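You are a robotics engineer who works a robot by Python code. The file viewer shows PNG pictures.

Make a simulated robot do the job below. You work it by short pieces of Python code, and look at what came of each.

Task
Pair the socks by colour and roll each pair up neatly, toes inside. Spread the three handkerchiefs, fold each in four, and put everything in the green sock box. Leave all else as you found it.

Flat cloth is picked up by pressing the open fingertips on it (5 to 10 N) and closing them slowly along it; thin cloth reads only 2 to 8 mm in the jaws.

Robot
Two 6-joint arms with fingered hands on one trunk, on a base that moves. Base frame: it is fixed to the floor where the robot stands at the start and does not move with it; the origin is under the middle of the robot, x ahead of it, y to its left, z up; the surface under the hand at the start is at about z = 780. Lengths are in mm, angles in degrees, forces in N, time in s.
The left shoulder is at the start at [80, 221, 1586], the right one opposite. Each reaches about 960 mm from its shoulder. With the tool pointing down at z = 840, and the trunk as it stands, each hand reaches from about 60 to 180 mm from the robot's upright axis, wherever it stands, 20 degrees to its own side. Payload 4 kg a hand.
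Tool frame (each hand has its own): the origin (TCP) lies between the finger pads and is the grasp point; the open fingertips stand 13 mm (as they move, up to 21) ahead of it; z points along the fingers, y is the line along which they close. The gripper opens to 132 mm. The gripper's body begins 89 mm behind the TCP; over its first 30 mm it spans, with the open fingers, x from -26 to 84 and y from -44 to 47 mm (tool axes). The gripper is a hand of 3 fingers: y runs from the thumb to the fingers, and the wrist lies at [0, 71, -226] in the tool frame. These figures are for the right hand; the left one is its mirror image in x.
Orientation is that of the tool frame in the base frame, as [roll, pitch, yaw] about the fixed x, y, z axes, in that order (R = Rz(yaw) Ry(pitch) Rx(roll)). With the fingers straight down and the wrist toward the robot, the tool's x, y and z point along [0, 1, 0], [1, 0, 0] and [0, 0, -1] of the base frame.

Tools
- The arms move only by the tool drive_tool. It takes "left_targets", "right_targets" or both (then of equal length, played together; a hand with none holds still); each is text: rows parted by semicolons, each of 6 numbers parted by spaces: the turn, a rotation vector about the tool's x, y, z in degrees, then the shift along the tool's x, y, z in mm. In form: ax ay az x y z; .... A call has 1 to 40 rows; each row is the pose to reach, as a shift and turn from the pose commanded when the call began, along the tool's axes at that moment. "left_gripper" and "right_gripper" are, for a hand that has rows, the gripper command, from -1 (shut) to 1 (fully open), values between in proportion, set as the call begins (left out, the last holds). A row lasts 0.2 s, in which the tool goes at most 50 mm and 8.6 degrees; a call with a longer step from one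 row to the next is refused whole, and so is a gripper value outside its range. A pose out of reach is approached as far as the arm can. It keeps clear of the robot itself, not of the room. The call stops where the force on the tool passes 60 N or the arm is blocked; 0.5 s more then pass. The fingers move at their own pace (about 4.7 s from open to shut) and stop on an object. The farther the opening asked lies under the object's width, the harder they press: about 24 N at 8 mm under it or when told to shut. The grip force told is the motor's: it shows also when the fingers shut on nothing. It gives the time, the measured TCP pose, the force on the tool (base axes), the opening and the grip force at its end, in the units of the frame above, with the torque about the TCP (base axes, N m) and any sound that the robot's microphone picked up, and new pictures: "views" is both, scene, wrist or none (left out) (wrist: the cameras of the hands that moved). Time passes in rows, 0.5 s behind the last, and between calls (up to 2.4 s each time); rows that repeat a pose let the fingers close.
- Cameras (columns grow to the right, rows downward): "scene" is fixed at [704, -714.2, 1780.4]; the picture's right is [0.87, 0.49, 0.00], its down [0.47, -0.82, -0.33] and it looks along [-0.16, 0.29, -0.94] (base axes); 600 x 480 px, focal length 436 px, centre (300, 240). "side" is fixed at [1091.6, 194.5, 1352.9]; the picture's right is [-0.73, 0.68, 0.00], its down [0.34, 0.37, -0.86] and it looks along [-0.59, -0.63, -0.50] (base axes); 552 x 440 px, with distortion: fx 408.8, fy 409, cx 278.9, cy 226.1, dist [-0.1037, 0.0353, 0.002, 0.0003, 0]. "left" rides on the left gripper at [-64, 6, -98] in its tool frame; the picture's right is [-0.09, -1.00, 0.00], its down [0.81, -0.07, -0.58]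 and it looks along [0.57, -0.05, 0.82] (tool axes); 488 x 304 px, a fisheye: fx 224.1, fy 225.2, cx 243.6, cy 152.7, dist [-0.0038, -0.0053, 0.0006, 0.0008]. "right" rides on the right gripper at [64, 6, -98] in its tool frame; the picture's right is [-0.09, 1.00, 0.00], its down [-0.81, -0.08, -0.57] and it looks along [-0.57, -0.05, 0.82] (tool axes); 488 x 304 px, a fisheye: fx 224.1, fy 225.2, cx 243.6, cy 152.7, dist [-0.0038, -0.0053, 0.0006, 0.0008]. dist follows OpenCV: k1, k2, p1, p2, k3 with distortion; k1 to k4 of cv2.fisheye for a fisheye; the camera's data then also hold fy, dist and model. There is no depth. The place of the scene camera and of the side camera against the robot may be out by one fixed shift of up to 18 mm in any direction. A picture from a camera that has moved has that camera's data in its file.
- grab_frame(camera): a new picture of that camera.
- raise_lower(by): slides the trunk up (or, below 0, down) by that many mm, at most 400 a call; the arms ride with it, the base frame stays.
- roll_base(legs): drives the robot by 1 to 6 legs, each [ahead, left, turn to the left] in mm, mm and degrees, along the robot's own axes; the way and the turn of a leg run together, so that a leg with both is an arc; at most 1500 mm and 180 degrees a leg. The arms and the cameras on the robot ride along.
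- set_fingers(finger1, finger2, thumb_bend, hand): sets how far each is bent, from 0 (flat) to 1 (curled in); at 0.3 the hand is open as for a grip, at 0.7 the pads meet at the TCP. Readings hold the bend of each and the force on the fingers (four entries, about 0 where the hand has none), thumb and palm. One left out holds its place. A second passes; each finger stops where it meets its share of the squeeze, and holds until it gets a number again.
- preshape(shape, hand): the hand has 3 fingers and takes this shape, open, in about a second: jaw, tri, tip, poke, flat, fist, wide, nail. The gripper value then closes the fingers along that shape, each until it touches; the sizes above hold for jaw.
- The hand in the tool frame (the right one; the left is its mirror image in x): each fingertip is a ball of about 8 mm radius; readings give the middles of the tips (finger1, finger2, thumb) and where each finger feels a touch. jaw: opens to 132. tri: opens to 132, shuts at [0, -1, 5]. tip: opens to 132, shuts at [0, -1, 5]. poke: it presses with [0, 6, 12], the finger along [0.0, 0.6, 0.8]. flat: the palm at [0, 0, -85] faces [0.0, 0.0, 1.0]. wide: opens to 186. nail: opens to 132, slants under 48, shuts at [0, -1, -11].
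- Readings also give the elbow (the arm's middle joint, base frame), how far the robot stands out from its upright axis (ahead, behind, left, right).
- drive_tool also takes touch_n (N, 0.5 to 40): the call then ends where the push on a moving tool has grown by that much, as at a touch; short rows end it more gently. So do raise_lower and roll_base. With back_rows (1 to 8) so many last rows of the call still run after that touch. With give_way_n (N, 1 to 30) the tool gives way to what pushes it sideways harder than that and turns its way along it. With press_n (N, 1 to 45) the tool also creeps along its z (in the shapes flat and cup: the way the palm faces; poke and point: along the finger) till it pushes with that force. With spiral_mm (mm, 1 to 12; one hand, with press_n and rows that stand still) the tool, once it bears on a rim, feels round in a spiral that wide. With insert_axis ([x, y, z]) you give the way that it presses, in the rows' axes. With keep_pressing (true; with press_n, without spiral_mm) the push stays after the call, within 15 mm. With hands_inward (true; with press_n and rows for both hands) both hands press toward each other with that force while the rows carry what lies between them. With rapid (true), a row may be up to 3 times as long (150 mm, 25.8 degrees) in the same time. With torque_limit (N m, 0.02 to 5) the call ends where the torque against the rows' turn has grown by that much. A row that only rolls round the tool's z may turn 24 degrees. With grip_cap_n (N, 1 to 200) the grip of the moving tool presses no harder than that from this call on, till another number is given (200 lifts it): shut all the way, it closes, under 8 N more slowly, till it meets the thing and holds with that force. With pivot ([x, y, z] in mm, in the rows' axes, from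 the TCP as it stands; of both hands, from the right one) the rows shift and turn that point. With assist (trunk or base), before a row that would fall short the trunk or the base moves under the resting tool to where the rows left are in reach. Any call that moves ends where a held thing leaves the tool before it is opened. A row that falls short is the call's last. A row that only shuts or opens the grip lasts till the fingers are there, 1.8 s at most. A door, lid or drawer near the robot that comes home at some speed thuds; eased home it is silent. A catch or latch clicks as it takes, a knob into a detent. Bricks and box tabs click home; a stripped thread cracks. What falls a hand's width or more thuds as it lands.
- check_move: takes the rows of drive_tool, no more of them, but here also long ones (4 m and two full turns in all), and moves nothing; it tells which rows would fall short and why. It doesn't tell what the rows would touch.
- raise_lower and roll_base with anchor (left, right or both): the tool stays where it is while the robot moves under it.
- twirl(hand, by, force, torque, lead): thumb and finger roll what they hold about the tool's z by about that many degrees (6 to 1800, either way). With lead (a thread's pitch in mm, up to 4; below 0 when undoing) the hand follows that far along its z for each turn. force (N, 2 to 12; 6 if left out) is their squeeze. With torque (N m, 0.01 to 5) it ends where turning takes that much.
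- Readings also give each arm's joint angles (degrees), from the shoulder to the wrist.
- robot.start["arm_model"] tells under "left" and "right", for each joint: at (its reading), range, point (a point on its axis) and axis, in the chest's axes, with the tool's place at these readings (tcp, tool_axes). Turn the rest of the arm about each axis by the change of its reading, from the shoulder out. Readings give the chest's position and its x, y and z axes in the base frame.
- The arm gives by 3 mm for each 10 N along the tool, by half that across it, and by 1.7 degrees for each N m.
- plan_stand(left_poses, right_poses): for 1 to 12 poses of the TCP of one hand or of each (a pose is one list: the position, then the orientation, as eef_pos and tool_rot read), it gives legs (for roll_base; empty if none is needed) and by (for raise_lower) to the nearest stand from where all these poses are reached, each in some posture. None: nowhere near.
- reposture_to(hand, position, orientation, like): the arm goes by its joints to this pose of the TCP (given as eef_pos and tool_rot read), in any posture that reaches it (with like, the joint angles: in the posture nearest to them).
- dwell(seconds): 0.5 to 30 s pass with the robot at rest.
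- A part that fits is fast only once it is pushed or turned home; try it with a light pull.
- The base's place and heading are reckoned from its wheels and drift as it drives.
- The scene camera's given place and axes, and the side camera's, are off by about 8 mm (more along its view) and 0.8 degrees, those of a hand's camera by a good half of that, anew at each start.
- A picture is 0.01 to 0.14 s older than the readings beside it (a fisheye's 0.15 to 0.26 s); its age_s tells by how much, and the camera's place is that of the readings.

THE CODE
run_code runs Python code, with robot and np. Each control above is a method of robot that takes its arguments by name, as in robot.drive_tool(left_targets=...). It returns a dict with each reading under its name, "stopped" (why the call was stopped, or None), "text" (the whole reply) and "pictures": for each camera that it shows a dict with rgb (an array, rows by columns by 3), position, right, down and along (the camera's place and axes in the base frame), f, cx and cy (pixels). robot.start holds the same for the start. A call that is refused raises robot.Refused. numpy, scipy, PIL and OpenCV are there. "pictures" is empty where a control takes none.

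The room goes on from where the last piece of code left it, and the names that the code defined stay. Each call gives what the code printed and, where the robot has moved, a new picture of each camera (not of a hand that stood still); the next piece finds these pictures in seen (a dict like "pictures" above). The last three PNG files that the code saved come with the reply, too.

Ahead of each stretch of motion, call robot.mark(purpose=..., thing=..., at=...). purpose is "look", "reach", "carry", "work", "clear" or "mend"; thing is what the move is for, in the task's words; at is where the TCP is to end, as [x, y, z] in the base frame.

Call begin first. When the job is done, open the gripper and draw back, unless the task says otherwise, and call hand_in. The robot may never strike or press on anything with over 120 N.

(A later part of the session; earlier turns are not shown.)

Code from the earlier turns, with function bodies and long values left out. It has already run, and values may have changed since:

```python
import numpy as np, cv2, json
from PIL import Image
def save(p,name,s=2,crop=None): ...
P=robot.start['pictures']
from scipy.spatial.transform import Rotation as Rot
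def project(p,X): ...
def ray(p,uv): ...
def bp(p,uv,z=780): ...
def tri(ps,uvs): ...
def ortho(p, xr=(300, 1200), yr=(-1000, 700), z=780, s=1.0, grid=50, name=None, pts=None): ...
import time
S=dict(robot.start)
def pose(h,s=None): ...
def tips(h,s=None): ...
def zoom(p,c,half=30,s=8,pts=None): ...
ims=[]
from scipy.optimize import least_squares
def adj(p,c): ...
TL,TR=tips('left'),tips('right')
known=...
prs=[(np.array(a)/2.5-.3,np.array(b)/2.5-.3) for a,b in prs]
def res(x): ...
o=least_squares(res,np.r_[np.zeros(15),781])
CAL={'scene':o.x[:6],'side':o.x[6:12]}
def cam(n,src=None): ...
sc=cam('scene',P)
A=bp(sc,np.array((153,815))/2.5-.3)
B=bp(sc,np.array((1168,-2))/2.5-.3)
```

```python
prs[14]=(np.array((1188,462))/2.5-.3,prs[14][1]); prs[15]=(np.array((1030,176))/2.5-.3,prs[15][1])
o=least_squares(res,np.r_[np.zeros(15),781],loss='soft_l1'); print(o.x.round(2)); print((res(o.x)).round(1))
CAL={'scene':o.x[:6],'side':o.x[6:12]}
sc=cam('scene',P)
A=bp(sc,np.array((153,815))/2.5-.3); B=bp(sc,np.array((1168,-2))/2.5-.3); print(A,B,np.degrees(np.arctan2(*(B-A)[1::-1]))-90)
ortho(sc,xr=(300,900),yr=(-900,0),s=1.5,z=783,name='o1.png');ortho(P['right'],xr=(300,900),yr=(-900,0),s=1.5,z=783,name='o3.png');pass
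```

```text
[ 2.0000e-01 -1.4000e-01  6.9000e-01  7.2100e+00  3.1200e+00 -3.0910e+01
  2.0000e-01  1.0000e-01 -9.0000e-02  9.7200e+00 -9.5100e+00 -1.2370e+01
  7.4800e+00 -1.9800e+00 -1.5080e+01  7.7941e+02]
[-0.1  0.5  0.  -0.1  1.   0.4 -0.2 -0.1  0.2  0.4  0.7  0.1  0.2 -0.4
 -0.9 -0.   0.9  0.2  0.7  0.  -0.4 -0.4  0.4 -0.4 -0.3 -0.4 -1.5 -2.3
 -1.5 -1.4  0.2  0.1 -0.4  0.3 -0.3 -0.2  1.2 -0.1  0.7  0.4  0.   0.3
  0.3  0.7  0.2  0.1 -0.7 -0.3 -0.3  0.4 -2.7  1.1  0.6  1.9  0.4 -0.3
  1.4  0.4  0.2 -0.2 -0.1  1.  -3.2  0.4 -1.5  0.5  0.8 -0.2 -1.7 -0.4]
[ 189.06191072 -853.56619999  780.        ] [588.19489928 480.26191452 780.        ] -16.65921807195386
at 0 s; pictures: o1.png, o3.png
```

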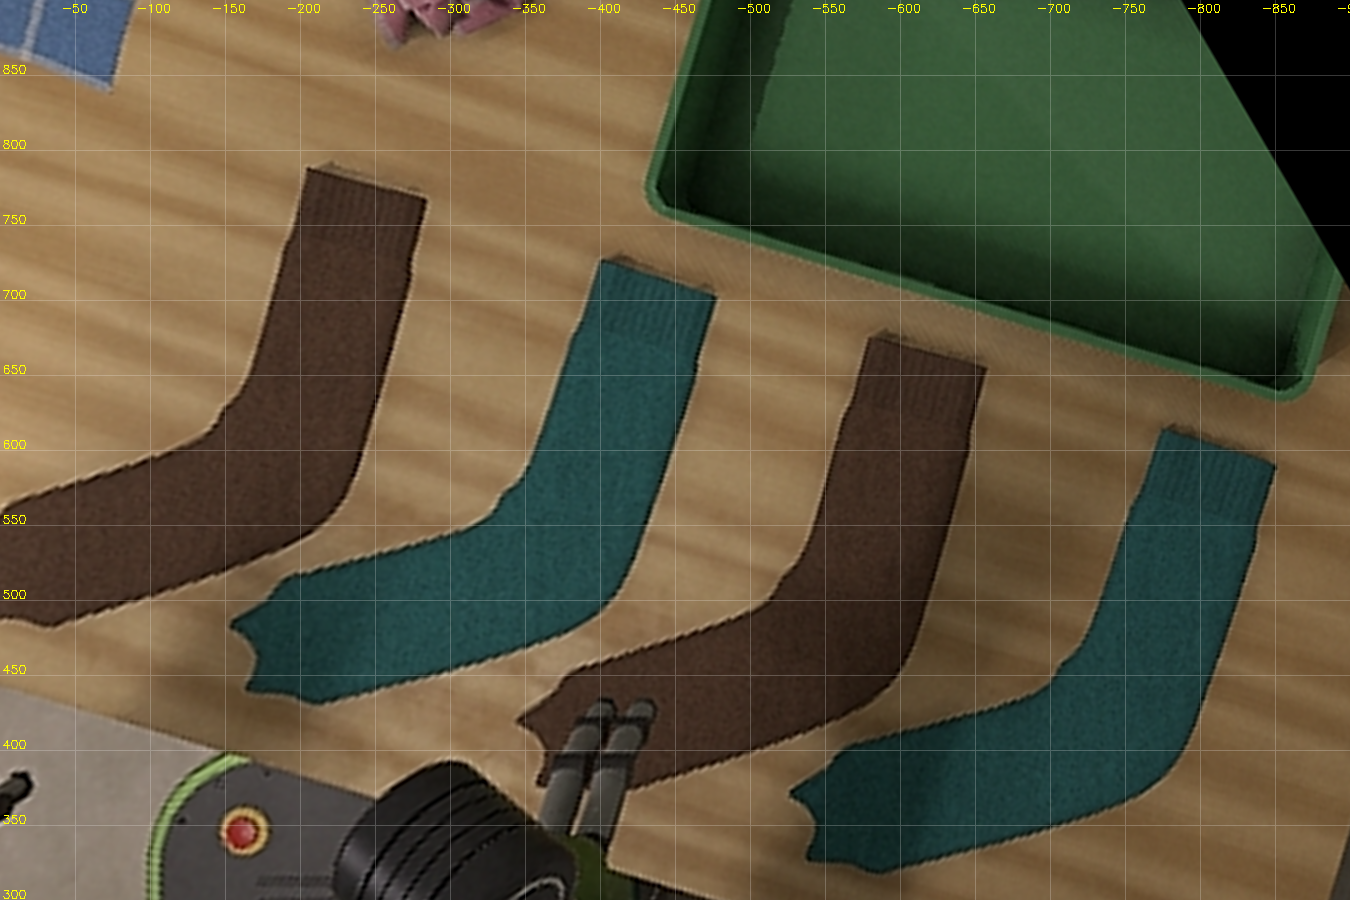

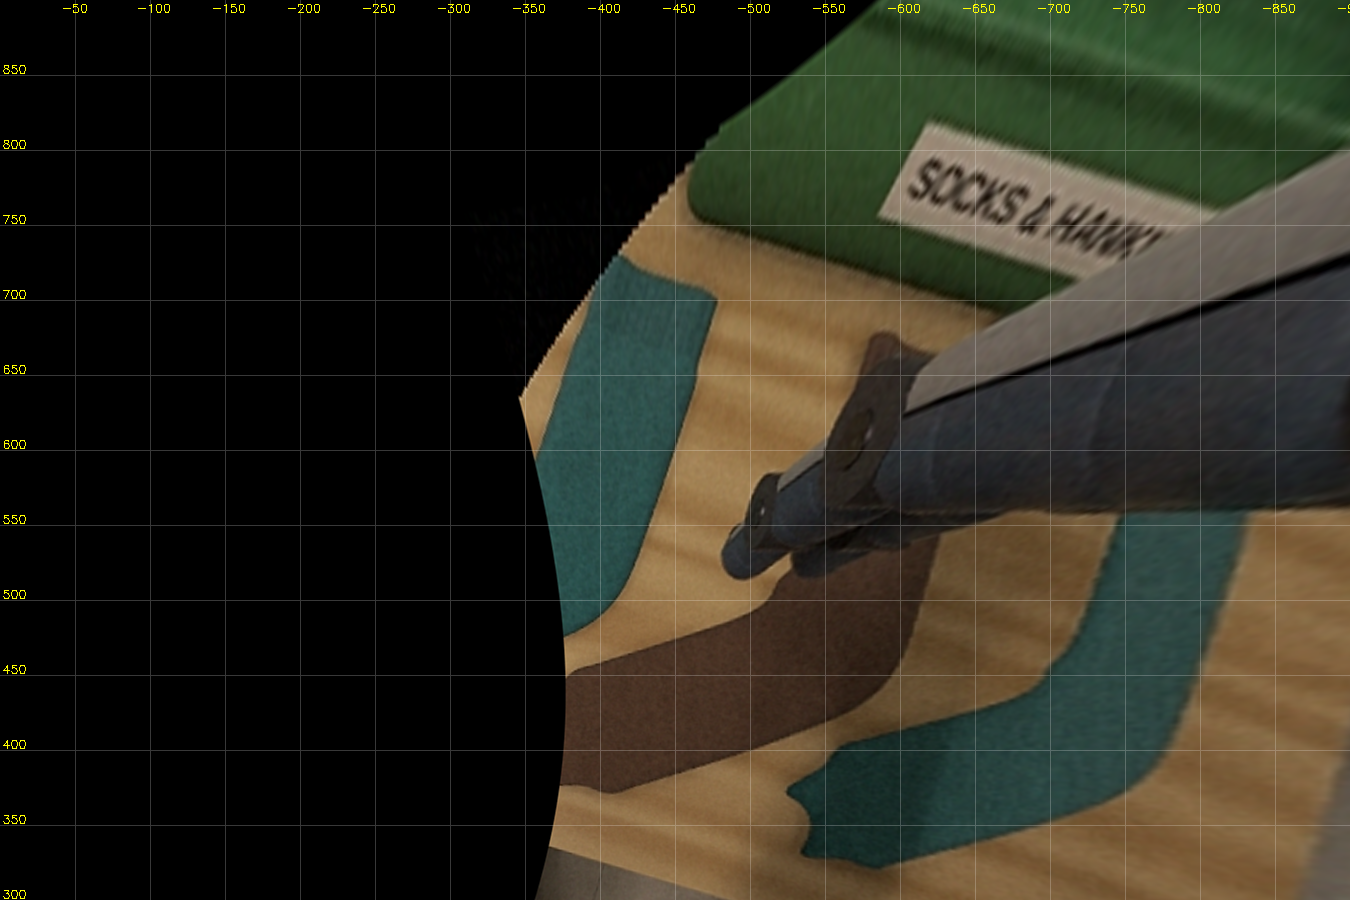

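```python
TH=np.radians(-16.7); RT=Rot.from_euler('z',TH).as_matrix()
def T2B(u,v,z=780): return RT@np.array([u,v,z],float)
def B2T(X): return np.asarray(X,float)@RT
def orthoT(p,ur=(380,1150),vr=(-800,700),z=782,s=1.0,grid=50,name=None,pts=None,gain=1):
    q=dict(p)
    for k in('position','right','down','along'): q[k]=B2T(p[k])
    if gain!=1: q['rgb']=np.clip(p['rgb'].astype('f4')*gain,0,255).astype('u1')
    return ortho(q,xr=ur,yr=vr,z=z,s=s,grid=grid,name=name,pts=pts)
orthoT(sc,s=1.2,name='o1.png')
AM=robot.start['arm_model']; JI=[0,1,3,4,5,6]
def rotm(a,t):
    a=a/np.linalg.norm(a); K=np.array([[0,-a[2],a[1]],[a[2],0,-a[0]],[-a[1],a[0],0]]); return np.eye(3)+np.sin(t)*K+(1-np.cos(t))*K@K
ARM={h:dict(at=np.array(AM[h]['at'])[JI],rng=np.array(AM[h]['range'])[JI],pt=np.array(AM[h]['point'])[JI],ax=np.array(AM[h]['axis'])[JI],tcp=np.array(AM[h]['tcp']),R=np.array(AM[h]['tool_axes']).T) for h in AM}
def fk(h,q,full=False):
    a=ARM[h]; R=np.eye(3); t=np.zeros(3); ps=[];axs=[]
    for i in range(6):
        ps.append(R@a['pt'][i]+t); axs.append(R@a['ax'][i])
        Ri=rotm(a['ax'][i],np.radians(q[i]-a['at'][i])); t=t+R@(a['pt'][i]-Ri@a['pt'][i]); R=R@Ri
    p=R@a['tcp']+t; Rt=R@a['R']
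    return (p,Rt,np.array(ps),np.array(axs)) if full else (p,Rt)
def chest(s=None):
    s=s or S; return np.array(s['chest position']),np.array(s['chest axes']).T
def ik(h,p,R,q0,ch=None,lim=True,it=40):
    cp,cR=ch or chest(); p=cR.T@(p-cp); R=cR.T@R; q=np.array(q0,float); rng=ARM[h]['rng']
    for _ in range(it):
        pp,RR,ps,axs=fk(h,q,True); e=np.r_[p-pp,200*Rot.from_matrix(R@RR.T).as_rotvec()]
        if np.linalg.norm(e)<.3: break
        J=np.vstack([np.cross(axs,pp-ps).T,200*axs.T])
        dq=np.degrees(J.T@np.linalg.solve(J@J.T+25*np.eye(6),e)); m=np.abs(dq).max()
        if m>20: dq*=20/m
        q=q+dq
        if lim: q=np.clip(q,rng[:,0],rng[:,1])
    return q,np.linalg.norm(e),np.minimum(q-rng[:,0],rng[:,1]-q)
def qnow(h,s=None): return np.array((s or S)[h+'_joint angles'])[JI]
def ori(yaw,pitch=0,side=0):
    # table axes: yaw = heading of tool y (thumb->fingers); pitch>0: the tips swing toward +y(tool); side>0: tips swing toward +x(tool)
    R0=Rot.from_euler('z',np.radians(yaw)+TH).as_matrix()@np.array([[0,1,0],[1,0,0],[0,0,-1.]])
    return R0@Rot.from_euler('x',-pitch,degrees=True).as_matrix()@Rot.from_euler('y',side,degrees=True).as_matrix()
def stand(u,v,hd,z): return T2B(u,v,z),Rot.from_euler('z',np.radians(hd)+TH).as_matrix()
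for h in ARM:
    p,R=pose(h); print(h,ik(h,p,R,qnow(h)+5),B2T(p))
print(robot.plan_stand(left_poses=[list(T2B(490,-430,795))+[180,0,73]],right_poses=[list(T2B(790,-590,795))+[180,0,73],list(T2B(790,0,795))+[180,0,73]]))
```

```text
left (array([ -41.55094454,   11.41421049,   64.36307206,   26.3469263 ,
       -106.15700211,   42.02427256]), np.float64(0.0010536563719367275), array([ 65.44905546,  77.41421049,  62.36307206, 137.6530737 ,
         8.84299789, 129.97572744])) [338.91683151  31.93839887 879.3       ]
right (array([  31.48577516,   11.63756775,   69.16556871,  -21.69362016,
       -114.8749222 ,  -34.6569839 ]), np.float64(0.0010401000609181247), array([7.55142248e+01, 7.76375678e+01, 6.71655687e+01, 1.42306380e+02,
       1.25077801e-01, 1.37343016e+02])) [ 501.50293478 -322.07205157  908.5       ]
{'stopped': None, 'text': 'legs: None\nby: None', 'legs': None, 'by': None, 'pictures': {}}
at 0 s; pictures: scene, side, o1.png
```

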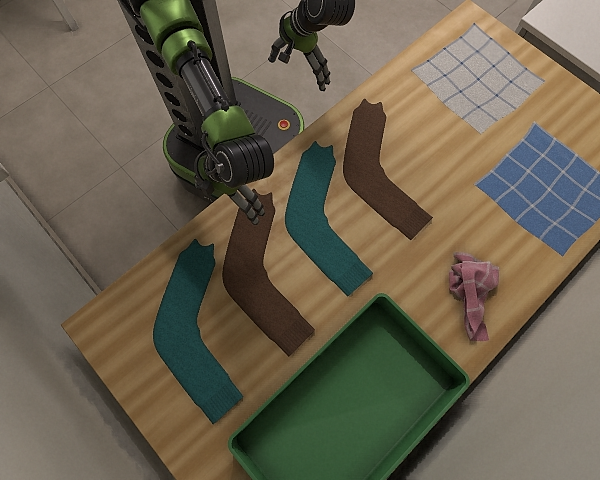

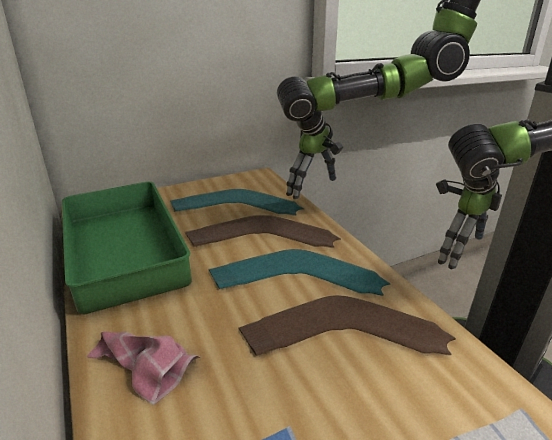

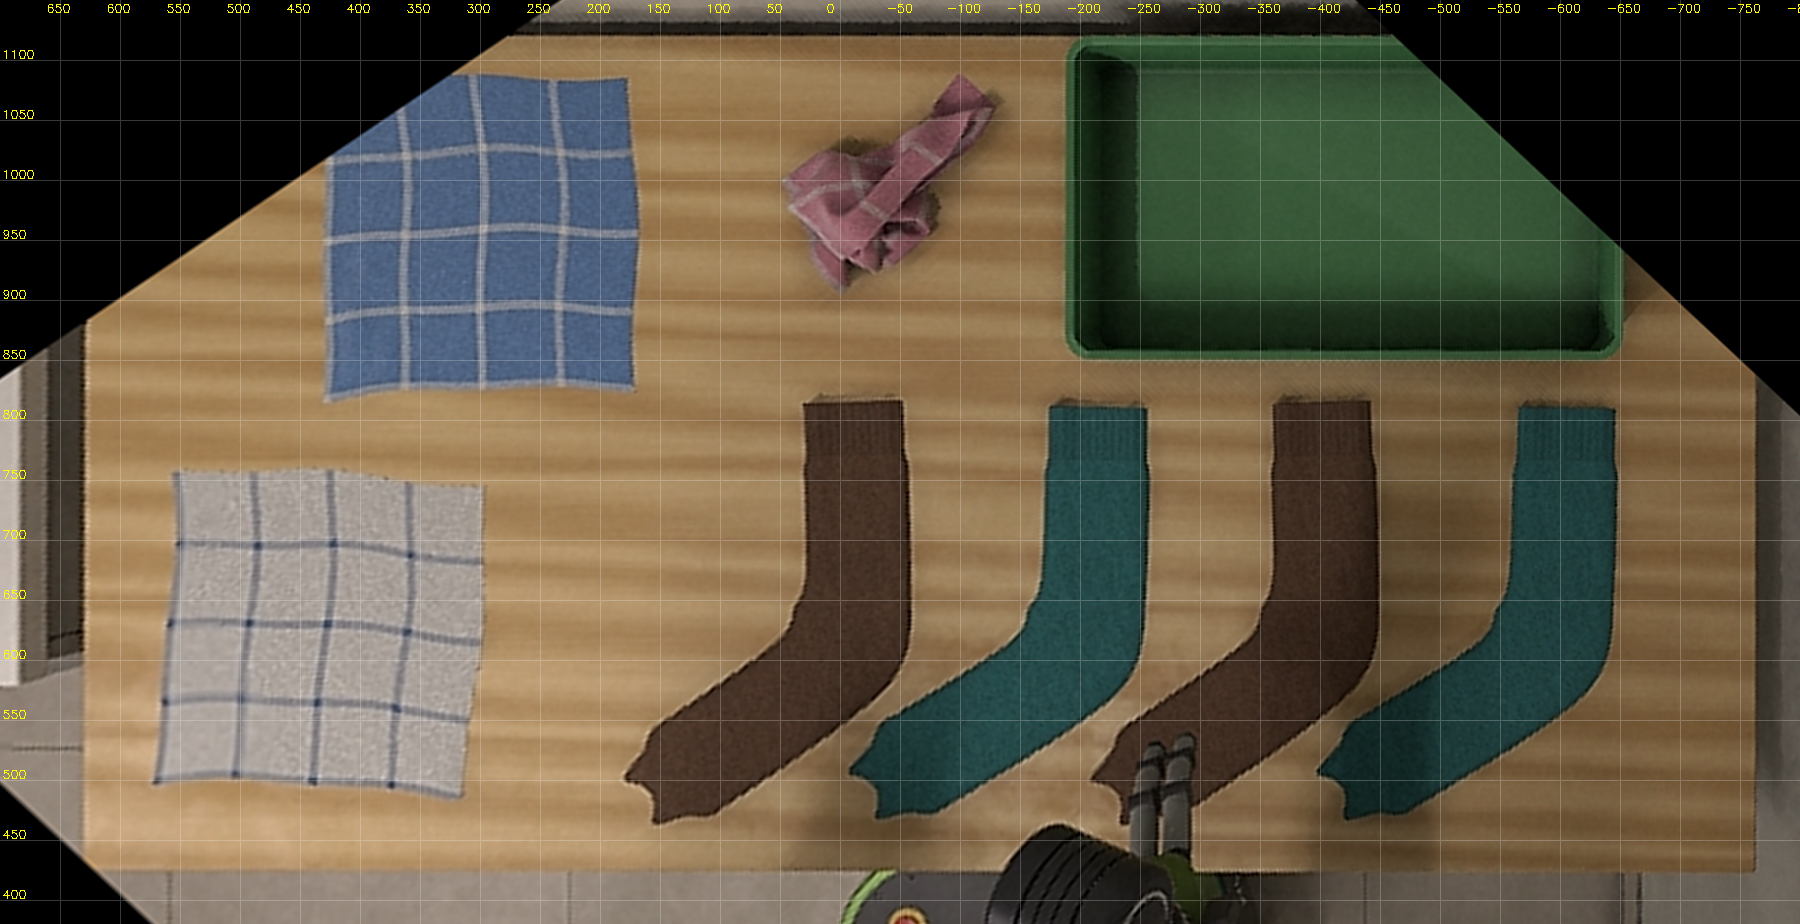

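```python
save(P['left'],'l.png',3)
orthoT(P['left'],ur=(-500,1200),vr=(-400,1300),z=0,s=.6,grid=100,name='o1.png',gain=1.4)
orthoT(sc,ur=(-700,700),vr=(-1500,700),z=0,s=.7,grid=100,name='o2.png',gain=1.4);pass
```

```text
at 0 s; pictures: l.png, o1.png, o2.png
```

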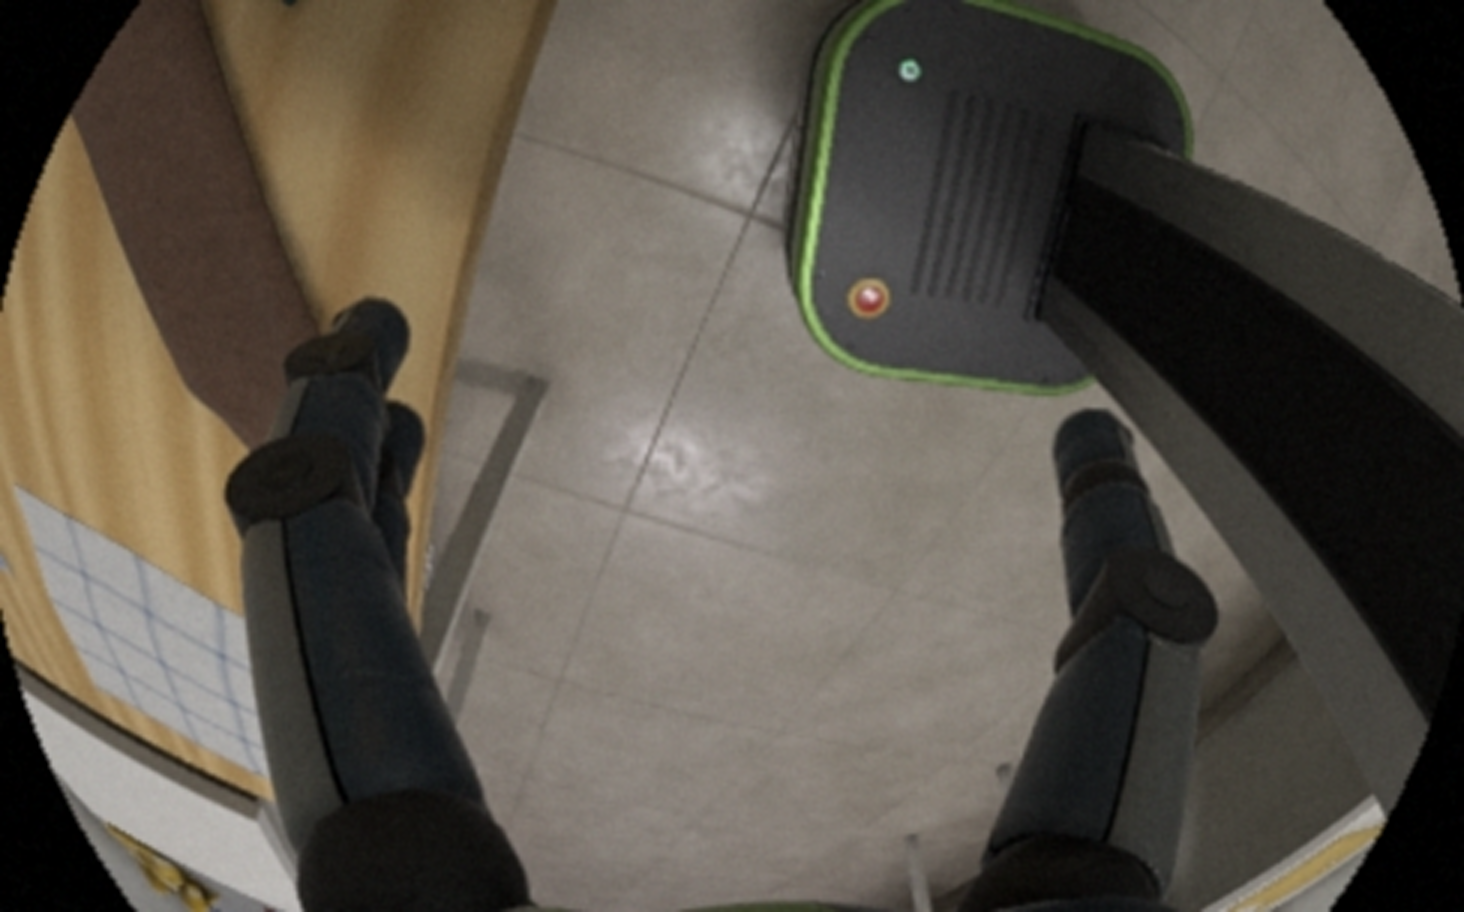

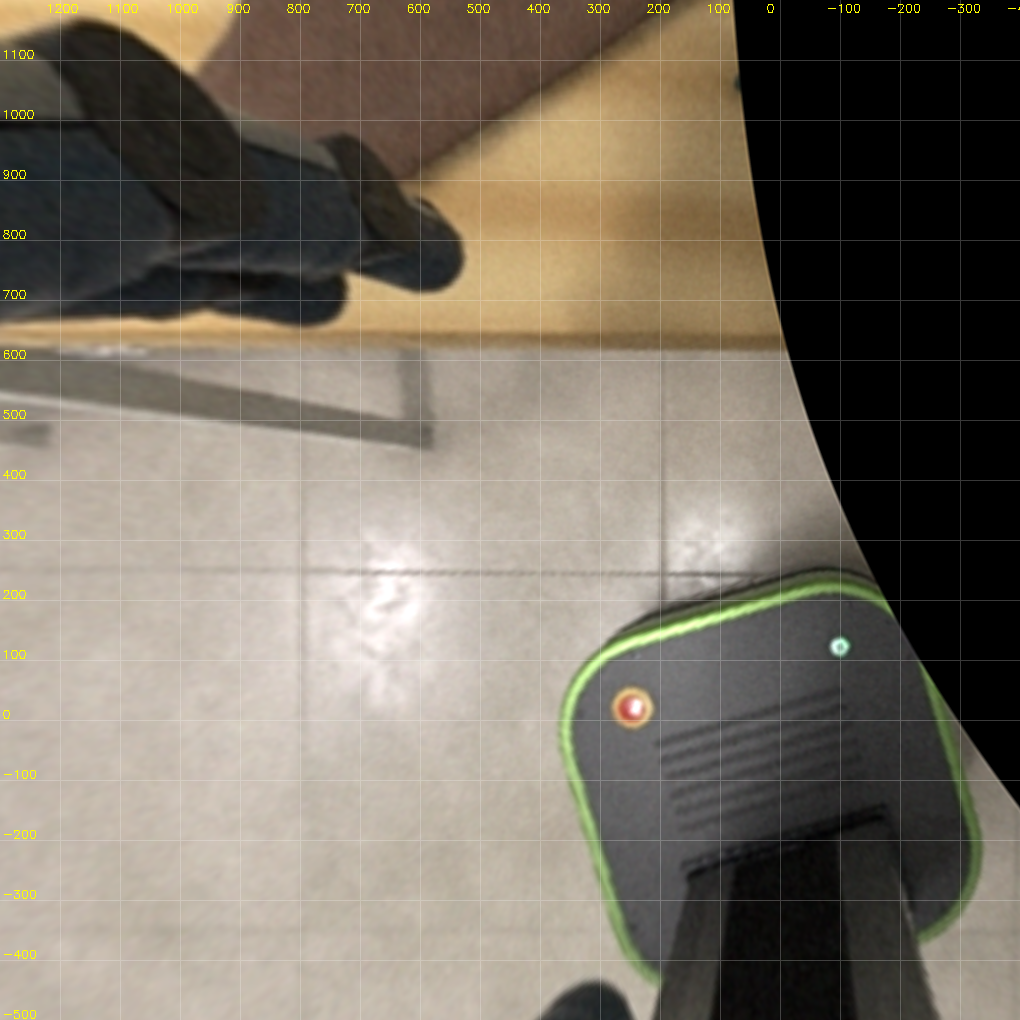

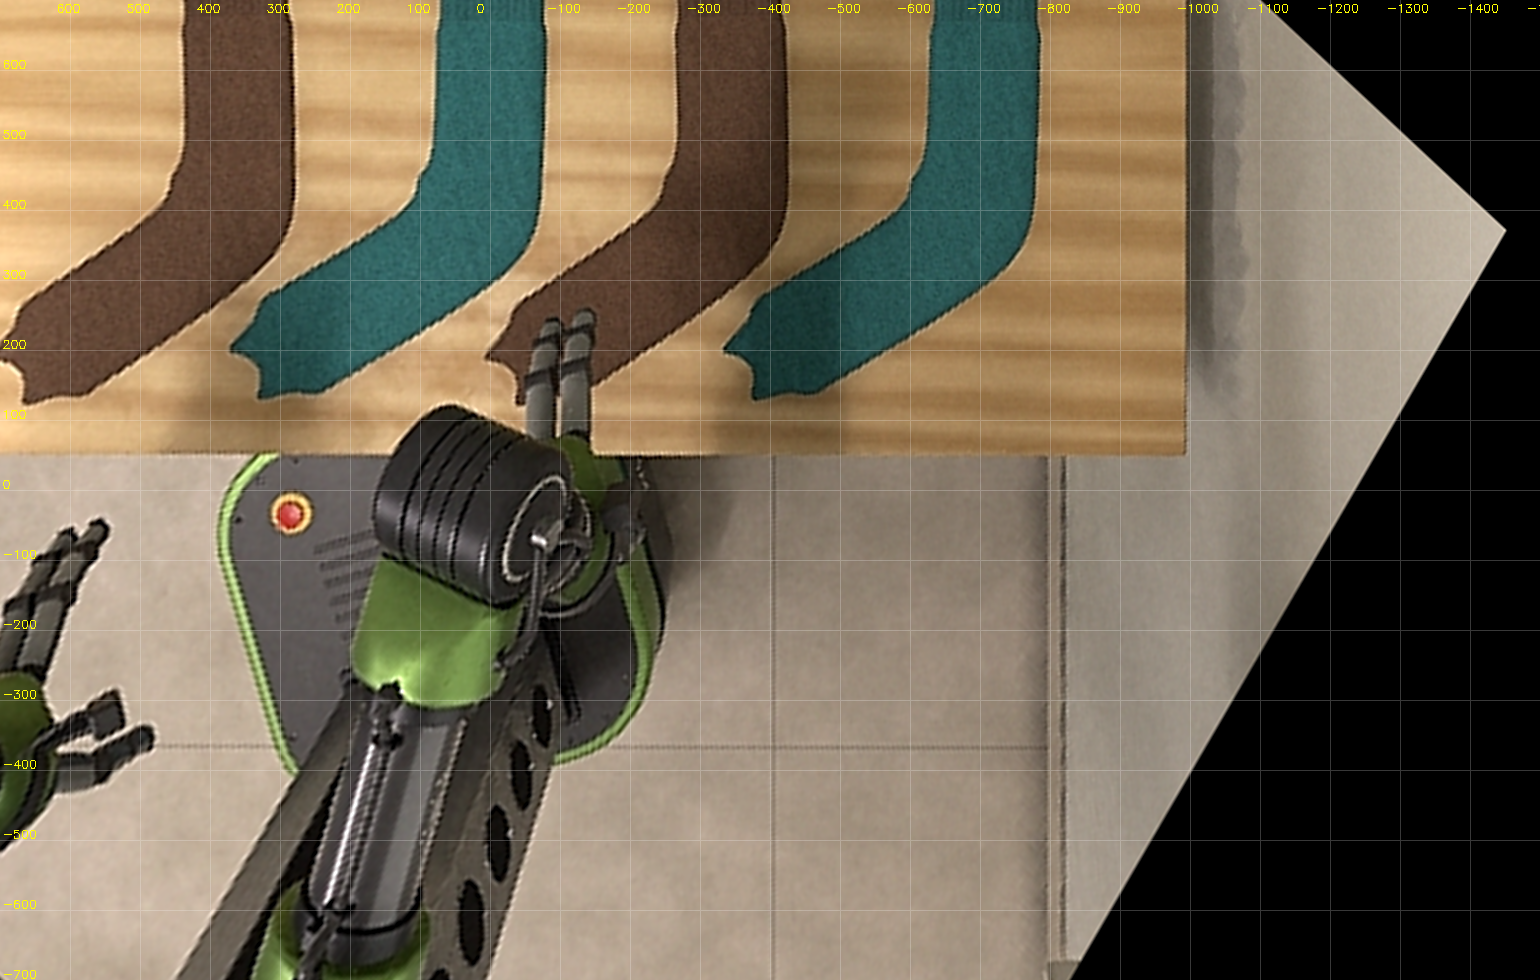

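```python
def seeds(h,p,R,ch):
    cp,cR=ch; a=ARM[h]; w=cR.T@(p+R@np.array([0,71,-226])-cp); d=w-a['pt'][0]
    ang=np.degrees(np.arctan2(d[1],d[0])); y=cR.T@R[:,1]; rel=(np.degrees(np.arctan2(y[1],y[0]))-ang+180)%360-180
    j1=ang if h=='left' else -ang
    return [np.array([j1,30,50,0,-80,np.clip(rel,-160,160)])]
def best(h,p,R,ch):
    out=None
    for q0 in seeds(h,p,R,ch):
        q,e,m=ik(h,p,R,q0,ch,it=25)
        sc_=min(m[0],m[1],m[2]-8,m[3],m[4],m[5],abs(q[4])) if e<2 else -e
        if out is None or sc_>out[0]: out=(sc_,q)
    return out
def evalset(ps,st):
    ch=stand(*st); return [best(h,T2B(*x),ori(*o),ch) for h,x,o in ps]
pair=[('left',(495,-430,795),(-54,)),('left',(495,145,795),(-54,)),('left',(495,-240,980),(-54,)),('left',(495,-40,980),(-54,)),
      ('right',(785,-605,795),(90,)),('right',(785,-10,795),(90,)),('right',(785,-400,980),(90,)),('right',(785,-210,980),(90,))]
t=time.time(); R_=[]
for u in(150,220,290,360):
  for v in(-350,-250,-150):
    for hd in(0,17,35):
      for z in(1586,1500,1420,1340):
        e=evalset(pair,(u,v,hd,z)); R_.append((min(x[0] for x in e),u,v,hd,z,[round(x[0]) for x in e]))
R_.sort(reverse=True); print(time.time()-t)
for r in R_[:12]: print(r)
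```

```text
4.652495622634888
(np.float64(-132.7795783556307), 360, -350, 17, 1586, [18, 54, -113, 7, 45, -133, -9, -38])
(np.float64(-155.44037903716813), 290, -350, 17, 1586, [13, 48, -112, 3, 46, -155, 2, -3])
(np.float64(-169.88578142910504), 360, -350, 0, 1586, [16, 42, -94, 13, 43, -170, 0, 0])
(np.float64(-171.58652750951563), 150, -350, 17, 1500, [14, 31, -167, -62, 35, -172, 2, 5])
(np.float64(-183.34178667777948), 220, -350, 17, 1586, [-29, 43, -99, 0, 23, -183, 7, 9])
(np.float64(-196.77193018280872), 290, -350, 0, 1586, [17, 55, -109, 10, 27, -197, 5, 11])
(np.float64(-202.08194692490167), 220, -350, 17, 1500, [3, 32, -202, -62, 35, -116, -19, -31])
(np.float64(-216.40842054947203), 150, -350, 17, 1586, [-47, 22, -79, 0, -33, -216, 14, -23])
(np.float64(-217.21573330229575), 360, -350, 0, 1500, [-5, 42, -217, -2, 30, -126, -61, -74])
(np.float64(-221.8701341083273), 150, -350, 0, 1500, [2, 33, -194, -53, -19, -222, 9, -44])
(np.float64(-225.7760890559507), 220, -350, 0, 1500, [-6, 37, -226, -39, 37, -185, 0, 8])
(np.float64(-228.6828084827516), 220, -350, 0, 1586, [20, 49, -107, 4, -30, -229, 12, -33])
at 0 s; pictures: none, as the robot has not moved
```

```python
def best(h,p,R,ch):
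    q0=seeds(h,p,R,ch)[0]; q,e,m=ik(h,p,R,q0,ch,lim=False,it=30)
    if e>2: return (-200-e,q)
    q=(q+180)%360-180; rng=ARM[h]['rng']; m=np.minimum(q-rng[:,0],rng[:,1]-q)
    return (min(m[0],m[1],m[2]-8,m[3],m[4],m[5],-q[4]),q)
for z in(1586,1480,1380):
  print('z',z)
  ch=stand(0,0,0,z)
  for yaw in(0,30,60,90,120,150,170):
    print(yaw,[ '%4d'%best('right',T2B(77+r,-219,795),ori(yaw),ch)[0] for r in range(100,800,75)])
print(list(range(100,800,75)))
```

```text
z 1586
0 ['  15', '  12', '  12', '  16', '-214', '-267', '-313', '-359', '-406', '-456']
30 ['  16', '  14', '  14', '  18', '-213', '-259', '-308', '-357', '-406', '-458']
60 ['  22', '  22', '  22', '  25', '  14', '-248', '-275', '-351', '-405', '-461']
90 ['  30', '  34', '  36', '  38', '  32', '-227', '-278', '-327', '-399', '-470']
120 ['  33', '  41', '  50', '  56', '  42', '  10', '-254', '-314', '-351', '-435']
150 ['  29', '  37', '  37', '  36', '  35', '  28', '-234', '-309', '-344', '-409']
170 ['  25', '  20', '  22', '  20', '  19', '  19', '-238', '-280', '-336', '-395']
z 1480
0 ['  -1', '  -5', '  -7', '  -6', '  -2', '  10', '-253', '-307', '-357', '-408']
30 ['   0', '  -2', '  -3', '  -2', '   0', '  11', '-244', '-302', '-355', '-408']
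60 ['   6', '   6', '   6', '   7', '  10', '  17', '-228', '-277', '-348', '-408']
90 ['  17', '  20', '  21', '  22', '  25', '  29', '   7', '-260', '-316', '-400']
120 ['  24', '  31', '  37', '  42', '  44', '  47', '  34', '-236', '-298', '-342']
150 ['  19', '  28', '  34', '  41', '  39', '  39', '  42', '-208', '-288', '-341']
170 ['  17', '  21', '  14', '  11', '   9', '   9', '  10', '   3', '-268', '-328']
z 1380
0 [' -17', ' -21', ' -24', ' -23', ' -20', ' -14', '   2', '-264', '-320', '-373']
30 [' -14', ' -18', ' -19', ' -18', ' -16', ' -10', '   2', '-254', '-314', '-371']
60 ['  -6', '  -7', '  -7', '  -6', '  -4', '   0', '   8', '-237', '-281', '-367']
90 ['   5', '   8', '   8', '  10', '  12', '  15', '  21', '-205', '-272', '-344']
120 ['   8', '  12', '  18', '  27', '  30', '  33', '  38', '  33', '-237', '-312']
150 ['   7', '  10', '  15', '  23', '  31', '  30', '  31', '  34', '-223', '-287']
170 ['   6', '   9', '   9', '   6', '   5', '   5', '   5', '   7', '-211', '-274']
[100, 175, 250, 325, 400, 475, 550, 625, 700, 775]
at 0 s; pictures: none, as the robot has not moved
```

```python
def carryset(h,a,b,yaw):
    a=np.array(a,float);b=np.array(b,float)
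    return [(h,(a[0],a[1],795),(yaw,)),(h,(a[0],a[1]+60,950),(yaw,)),(h,(b[0],b[1]-60,950),(yaw,)),(h,(b[0],b[1],795),(yaw,))]
def sc_set(ps,st):
    e=evalset(ps,st); q=np.array([x[1] for x in e]); s=min(x[0] for x in e)
    if np.abs(np.diff(q,axis=0)).max()>150: s=min(s,-50)
    return s
t=time.time(); R_=[]
for u in(200,260,320):
  for v in(-300,-200,-100):
    for hd in(0,17,35):
      for z in(1540,1480,1420):
        st=(u,v,hd,z); row=[]
        for h,a,b,ys in(('left',(495,-430),(495,-40),(126,36,-144,-54)),('right',(785,-605),(785,-215),(90,-90,180)),('left',(495,-240),(495,145),(126,36,-144,-54)),('right',(785,-400),(785,-15),(90,-90,180))):
            row.append(max((round(sc_set(carryset(h,a,b,y),st)),y) for y in ys))
        R_.append((min(r[0] for r in row),st,row))
R_.sort(reverse=True); print(time.time()-t)
for r in R_[:15]: print(r)
```

```text
7.87121319770813
(1, (260, -300, 35, 1540), [(13, -144), (1, -90), (16, 126), (21, -90)])
(0, (320, -100, 0, 1540), [(8, 126), (9, 90), (0, -144), (11, -90)])
(0, (320, -200, 17, 1540), [(1, 36), (0, 90), (0, -144), (16, -90)])
(0, (200, -200, 17, 1480), [(2, -144), (0, 90), (11, -144), (11, -90)])
(-2, (320, -300, 35, 1540), [(6, -144), (-2, -90), (12, 126), (23, -90)])
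(-2, (260, -100, 0, 1480), [(3, 36), (4, 90), (-2, -144), (6, -90)])
(-3, (320, -300, 17, 1480), [(-1, -144), (-3, -90), (-2, 126), (19, 180)])
(-3, (260, -200, 35, 1480), [(8, -144), (-3, 90), (13, 126), (3, -90)])
(-3, (200, -300, 35, 1480), [(17, -144), (-3, -90), (12, 126), (14, -90)])
(-3, (200, -300, 17, 1420), [(3, -144), (-3, -90), (1, 126), (2, -90)])
(-4, (260, -200, 17, 1480), [(4, -144), (-4, 90), (4, -144), (9, -90)])
(-4, (200, -200, 35, 1480), [(-4, 126), (0, 90), (20, 126), (5, -90)])
(-5, (320, -200, 35, 1480), [(2, -144), (-5, 90), (6, -144), (2, -90)])
(-5, (200, -200, 0, 1420), [(-3, -144), (-2, -90), (-2, 126), (-5, 180)])
(-7, (320, -200, 17, 1480), [(-1, -144), (-7, 90), (-1, -144), (8, -90)])
at 0 s; pictures: none, as the robot has not moved
```

```python
sd=cam('side',P)
for a,b in[((950,737),(472,630)),((1168,952),(178,712)),((575,1108),(382,457))]:
    X,e=tri([sc,sd],[np.array(a)/2.5-.3,np.array(b)/2.5-.3]); print(B2T(X).round(),e)
def rollset(h,dv,rev,P_=40):
    ps=[]
    for (u,v,yaw) in((490,155,-54),(600,5,-54),(640,-15,0),(790,-15,0)):
        for pit in(P_,0,-P_): ps.append((h,(u,v+dv,810),(yaw+(180 if rev else 0),pit)))
    return ps
t=time.time()
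for h in('left','right'):
  for rev in(0,1):
    R_=[]
    for u in(200,280,360):
      for v in range(-300,301,100):
        for hd in(-20,0,20):
          for z in(1580,1500,1420):
            st=(u,v,hd,z); R_.append((round(sc_set(rollset(h,0,rev),st)),st))
    R_.sort(reverse=True); print(h,rev,R_[:8])
print(time.time()-t)
```

```text
[ 859. -223.  864.] [np.float64(0.882224597107492), np.float64(0.8822245971073531)]
[1093. -221.  858.] [np.float64(0.36170643374797573), np.float64(0.36170643374768235)]
[ 859. -630.  857.] [np.float64(3.5456788640385044), np.float64(3.545678864038685)]
left 0 [(-37, (360, -300, -20, 1420)), (-43, (360, -100, -20, 1420)), (-43, (360, -200, -20, 1420)), (-60, (360, 0, -20, 1420)), (-215, (360, -200, 0, 1420)), (-218, (360, -300, 0, 1420)), (-221, (360, -200, -20, 1500)), (-222, (280, -200, -20, 1420))]
left 1 [(-3, (280, 200, -20, 1420)), (-6, (200, -300, -20, 1500)), (-10, (280, -300, 20, 1420)), (-11, (360, -300, 20, 1500)), (-11, (280, -300, 0, 1500)), (-11, (280, -300, -20, 1500)), (-11, (200, -300, 0, 1420)), (-17, (360, -300, 0, 1500))]
right 0 [(-31, (360, 0, 20, 1420)), (-41, (360, 100, 20, 1420)), (-43, (360, 200, 20, 1420)), (-50, (360, 300, 20, 1420)), (-214, (360, -100, 20, 1420)), (-215, (360, 200, 0, 1420)), (-224, (360, 300, 0, 1420)), (-224, (360, 200, 20, 1500))]
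right 1 [(-3, (360, 100, -20, 1500)), (-6, (280, 100, 0, 1500)), (-8, (280, 0, 0, 1420)), (-9, (200, 100, 20, 1500)), (-11, (360, 100, 0, 1500)), (-16, (280, 100, 20, 1500)), (-16, (200, 0, 20, 1420)), (-19, (360, 100, 20, 1500))]
26.696900129318237
at 0 s; pictures: none, as the robot has not moved
```

```python
def lean(R,dirdeg,ang):
    # tips swing toward table heading dirdeg by ang
    d=np.radians(dirdeg)+TH; ax=np.array([np.sin(d),-np.cos(d),0]); return Rot.from_rotvec(ax*np.radians(ang)).as_matrix()@R
print(B2T(lean(ori(0),0,20)[:,2]))
def evalR(ps,st):
    ch=stand(*st); e=[best(h,T2B(*x),R,ch) for h,x,R in ps]; q=np.array([x[1] for x in e]); s=min(x[0] for x in e)
    if len(q)>1 and np.abs(np.diff(q,axis=0)).max()>150: s=min(s,-50)
    return s
def carryset(h,a,b,yaw):
    R=ori(yaw); return [(h,(a[0],a[1],793),R),(h,(a[0],a[1]+70,935),lean(R,0,15)),(h,(b[0],b[1]-70,935),lean(R,0,15)),(h,(b[0],b[1],798),R)]
t=time.time(); R_=[]
for u in(200,260,320):
  for v in(-350,-275,-200,-125):
    for hd in(0,17,35):
      for z in(1540,1480,1420):
        st=(u,v,hd,z); row=[]
        for h,a,b,ys in(('left',(500,-440),(500,-50),(126,36,-144,-54)),('right',(780,-605),(780,-215),(90,135,180,-135)),('left',(500,-250),(500,135),(126,36,-144,-54)),('right',(785,-400),(785,-12),(90,135,180,-135,-90))):
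            row.append(max((round(evalR(carryset(h,a,b,y),st)),y) for y in ys))
        R_.append((min(r[0] for r in row),st,row))
R_.sort(reverse=True); print(time.time()-t)
for r in R_[:8]: print(r)
print()
for r in sorted(R_,key=lambda r:-min(r[2][0][0],r[2][1][0]))[:8]: print(r)
print()
for r in sorted(R_,key=lambda r:-min(r[2][2][0],r[2][3][0]))[:8]: print(r)
```

```text
[ 3.42020143e-01  2.28493425e-17 -9.39692621e-01]
13.977783203125
(17, (200, -275, 35, 1480), [(17, -144), (23, 135), (21, 126), (26, -90)])
(13, (260, -350, 35, 1480), [(13, -144), (16, 135), (13, 126), (22, -90)])
(13, (200, -275, 35, 1420), [(13, -144), (15, 135), (13, 126), (18, -90)])
(12, (200, -200, 35, 1420), [(12, -144), (14, -135), (13, 126), (15, 135)])
(11, (200, -350, 35, 1420), [(11, 126), (14, 135), (11, 126), (22, -90)])
(10, (320, -200, 17, 1540), [(15, 36), (26, -135), (10, -144), (29, -90)])
(10, (260, -275, 35, 1480), [(10, -144), (17, 135), (15, 126), (20, -90)])
(9, (260, -275, 17, 1480), [(9, -144), (22, 135), (9, 126), (23, -90)])

(-229, (200, -350, 35, 1540), [(23, -144), (32, 135), (27, 126), (-229, -135)])
(-50, (200, -350, 35, 1480), [(19, -144), (23, 135), (20, 126), (-50, -135)])
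(17, (200, -275, 35, 1480), [(17, -144), (23, 135), (21, 126), (26, -90)])
(10, (320, -200, 17, 1540), [(15, 36), (26, -135), (10, -144), (29, -90)])
(-210, (260, -350, 35, 1540), [(15, -144), (26, 135), (21, 126), (-210, -135)])
(-211, (200, -275, 17, 1480), [(15, -144), (30, 135), (14, 126), (-211, -135)])
(-219, (260, -275, 17, 1540), [(15, -144), (32, 135), (19, 126), (-219, -135)])
(-231, (260, -200, 0, 1540), [(15, 36), (33, -135), (-2, 36), (-231, -135)])

(-221, (200, -200, 35, 1540), [(-221, 126), (29, -135), (27, 126), (26, -90)])
(2, (260, -275, 35, 1540), [(2, -144), (23, 135), (25, 126), (30, -90)])
(17, (200, -275, 35, 1480), [(17, -144), (23, 135), (21, 126), (26, -90)])
(6, (320, -275, 35, 1540), [(6, 36), (13, 135), (20, 126), (23, -90)])
(-4, (200, -200, 35, 1480), [(-4, 126), (23, -135), (20, 126), (24, 135)])
(-222, (200, -125, 35, 1480), [(-222, 126), (23, -135), (20, -144), (23, 135)])
(-50, (260, -200, 35, 1540), [(-50, 126), (23, -135), (19, -144), (25, 135)])
(-50, (260, -200, 17, 1540), [(-50, 126), (32, -135), (18, -144), (18, -90)])
at 0 s; pictures: none, as the robot has not moved
```

```python
def skel(h,q,ch):
    p,R,ps,axs=fk(h,q,True); cp,cR=ch
    sg=1 if h=='right' else -1
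    pts=[ps[1],ps[2],ps[4],p+R@np.array([0,0,-130]),p]
    pts=np.array(pts)@cR.T+cp
    return np.vstack([np.linspace(pts[i],pts[i+1],7) for i in range(4)]+[(cR@(p+R@np.array([64*sg,6,-98]))+cp)[None]])
def clear2(qL,qR,ch):
    a=skel('left',qL,ch);b=skel('right',qR,ch); return np.linalg.norm(a[:,None]-b[None],axis=-1).min()
def pairscore(st,La,Lb,Ra,Rb,yl,yr):
    ch=stand(*st); out=[]
    EL={y:[best(h,T2B(*x),R,ch) for h,x,R in carryset('left',La,Lb,y)] for y in yl}
    ER={y:[best(h,T2B(*x),R,ch) for h,x,R in carryset('right',Ra,Rb,y)] for y in yr}
    def ok(e):
        q=np.array([x[1] for x in e]); return min(x[0] for x in e) if np.abs(np.diff(q,axis=0)).max()<150 else -50
    for y1,e1 in EL.items():
        for y2,e2 in ER.items():
            m=min(ok(e1),ok(e2))
            if m<3: continue
            c=min(clear2(a[1],b[1],ch) for a,b in zip(e1,e2))
            out.append((round(min(m,(c-150)/3)),round(m),round(c),y1,y2))
    return max(out) if out else (-99,)
t=time.time(); R_=[]
for u in(150,200,250,300):
  for v in(-400,-340,-280,-220):
    for hd in(0,17,35):
      for z in(1540,1480,1420):
        st=(u,v,hd,z)
        a=pairscore(st,(500,-440),(500,-50),(780,-605),(780,-215),(126,81,36,-144,171),(90,135,180,-135))
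        b=pairscore(st,(500,-250),(500,135),(785,-400),(785,-12),(126,81,36,-144,171),(90,135,180,-135,-90))
        R_.append((min(a[0],b[0]),st,a,b))
R_.sort(reverse=True); print(time.time()-t)
for r in R_[:8]: print(r)
print()
for r in sorted(R_,key=lambda r:-r[2][0])[:8]: print(r)
```

```text
23.39383363723755
(6, (300, -400, 35, 1480), (6, 8, 169, 126, 135), (6, 6, 299, 126, -90))
(1, (300, -340, 35, 1540), (1, 18, 153, 81, 135), (18, 18, 299, 126, -90))
(-1, (200, -400, 35, 1420), (-1, 14, 146, 126, 135), (6, 6, 288, 126, -90))
(-2, (250, -400, 35, 1420), (-2, 8, 145, 126, 135), (6, 6, 292, 126, -90))
(-3, (150, -340, 35, 1420), (-3, 6, 140, 81, -135), (17, 17, 258, 126, -90))
(-5, (200, -280, 17, 1420), (-5, 7, 134, 81, -135), (4, 4, 254, 126, -90))
(-5, (200, -340, 35, 1480), (-5, 11, 136, 126, -135), (4, 4, 279, 126, -90))
(-7, (300, -340, 35, 1480), (-7, 9, 130, 81, 135), (10, 10, 279, 126, -90))

(-99, (200, -340, 17, 1540), (14, 14, 201, 81, -135), (-99,))
(-99, (150, -340, 17, 1480), (13, 13, 191, 81, -135), (-99,))
(-99, (150, -400, 35, 1540), (13, 13, 206, 126, -135), (-99,))
(-99, (250, -280, 0, 1540), (12, 15, 187, 81, -135), (-99,))
(-99, (150, -280, 0, 1480), (12, 12, 185, 81, -135), (-99,))
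(-99, (300, -400, 35, 1540), (11, 11, 196, 126, 135), (-99,))
(-99, (250, -400, 35, 1540), (11, 21, 184, 126, 135), (-99,))
(-99, (300, -280, 0, 1540), (10, 12, 180, 81, -135), (-99,))
at 0 s; pictures: none, as the robot has not moved
```

```python
def two(st,L,R_,yl,yr,zs=(793,940)):
    ch=stand(*st); m=1e9;c=1e9; qs=[]
    for (l,r) in zip(L,R_):
        for z in zs:
            k=15 if z>900 else 0
            a=best('left',T2B(*l,z),lean(ori(yl),0,k),ch); b=best('right',T2B(*r,z),lean(ori(yr),0,k),ch)
            m=min(m,a[0],b[0]); qs.append(np.r_[a[1],b[1]])
            if m<0: return (-99,0,0)
            c=min(c,clear2(a[1],b[1],ch))
    if np.abs(np.diff(qs,axis=0)).max()>150: return (-50,0,0)
    return (round(min(m,(c-150)/3)),round(m),round(c))
t=time.time(); out=[]
for yl in(126,81,36,171):
  for yr in(-135,-90,135,180,90):
    for z in(1540,1480):
      A_=max((two((u,v,17,z),[(500,-440)],[(780,-605)],yl,yr),u,v) for u in(150,200,250,300) for v in(-420,-360))
      if A_[0][0]<5: continue
      B_=max((two((u,v,17,z),[(500,-250),(500,-50),(500,135)],[(785,-400),(780,-215),(785,-12)],yl,yr),u,v) for u in(200,250,300) for v in(-250,-200,-150,-100,-50))
      out.append((min(A_[0][0],B_[0][0]),yl,yr,z,A_,B_))
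out.sort(reverse=True); print(time.time()-t)
for r in out[:14]: print(r)
```

```text
8.794589519500732
(0, 81, -135, 1540, ((20, 38, 210), 150, -420), ((0, 0, 156), 200, -150))
(-1, 81, -90, 1540, ((21, 26, 212), 200, -420), ((-1, 8, 146), 250, -150))
(-5, 81, -90, 1480, ((17, 21, 201), 150, -420), ((-5, 3, 134), 200, -150))
(-6, 81, 135, 1540, ((8, 23, 173), 300, -420), ((-6, 5, 131), 300, -150))
(-6, 81, -135, 1480, ((15, 29, 195), 150, -420), ((-6, 1, 133), 200, -150))
(-20, 81, 90, 1540, ((8, 23, 174), 300, -420), ((-20, 1, 91), 300, -100))
(-22, 36, -90, 1540, ((13, 17, 190), 200, -420), ((-22, 0, 85), 300, -100))
(-25, 171, -90, 1540, ((13, 26, 188), 200, -420), ((-25, 7, 74), 300, -50))
(-25, 36, -135, 1540, ((11, 16, 183), 150, -420), ((-25, 3, 74), 250, -50))
(-33, 171, -135, 1540, ((13, 38, 190), 150, -420), ((-33, 5, 52), 300, -50))
(-37, 171, 90, 1540, ((11, 15, 182), 300, -420), ((-37, 3, 39), 300, -50))
(-39, 171, 135, 1540, ((11, 15, 183), 300, -420), ((-39, 9, 34), 300, -50))
(-43, 171, 135, 1480, ((7, 15, 170), 300, -420), ((-43, 5, 21), 300, -50))
(-43, 171, -135, 1480, ((13, 28, 188), 150, -420), ((-43, 5, 22), 300, -50))
at 0 s; pictures: none, as the robot has not moved
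```

```python
out=[]
for yl,yr in((36,-90),(126,-90),(56,-100),(81,-110)):
  o=[]
  for z in(1586,1540,1500):
    for u in(150,200,250,300):
      for v in(-440,-400,-360):
        o.append((two((u,v,17,z),[(500,-440),(500,-250)],[(780,-605),(780,-415)],yl,yr),u,v,z))
  o.sort(reverse=True); print(yl,yr,o[:4])
orthoT(sc,ur=(420,880),vr=(-700,-150),z=785,s=3,grid=25,name='o1.png',gain=1.3)
orthoT(sc,ur=(420,880),vr=(-300,250),z=785,s=3,grid=25,name='o2.png',gain=1.3);pass
```

```text
36 -90 [((14, 17, 191), 300, -400, 1586), ((13, 13, 196), 250, -400, 1586), ((12, 12, 212), 300, -440, 1586), ((10, 10, 214), 250, -440, 1586)]
126 -90 [((16, 16, 219), 150, -440, 1500), ((9, 9, 195), 150, -400, 1500), ((8, 8, 225), 200, -440, 1540), ((8, 8, 212), 200, -440, 1500)]
56 -100 [((20, 20, 221), 300, -440, 1586), ((19, 23, 206), 250, -400, 1586), ((18, 18, 223), 250, -440, 1586), ((16, 24, 199), 300, -400, 1586)]
81 -110 [((28, 28, 236), 250, -440, 1586), ((24, 24, 233), 300, -440, 1586), ((24, 24, 224), 200, -440, 1540), ((20, 28, 210), 250, -400, 1586)]
at 0 s; pictures: o1.png, o2.png
```

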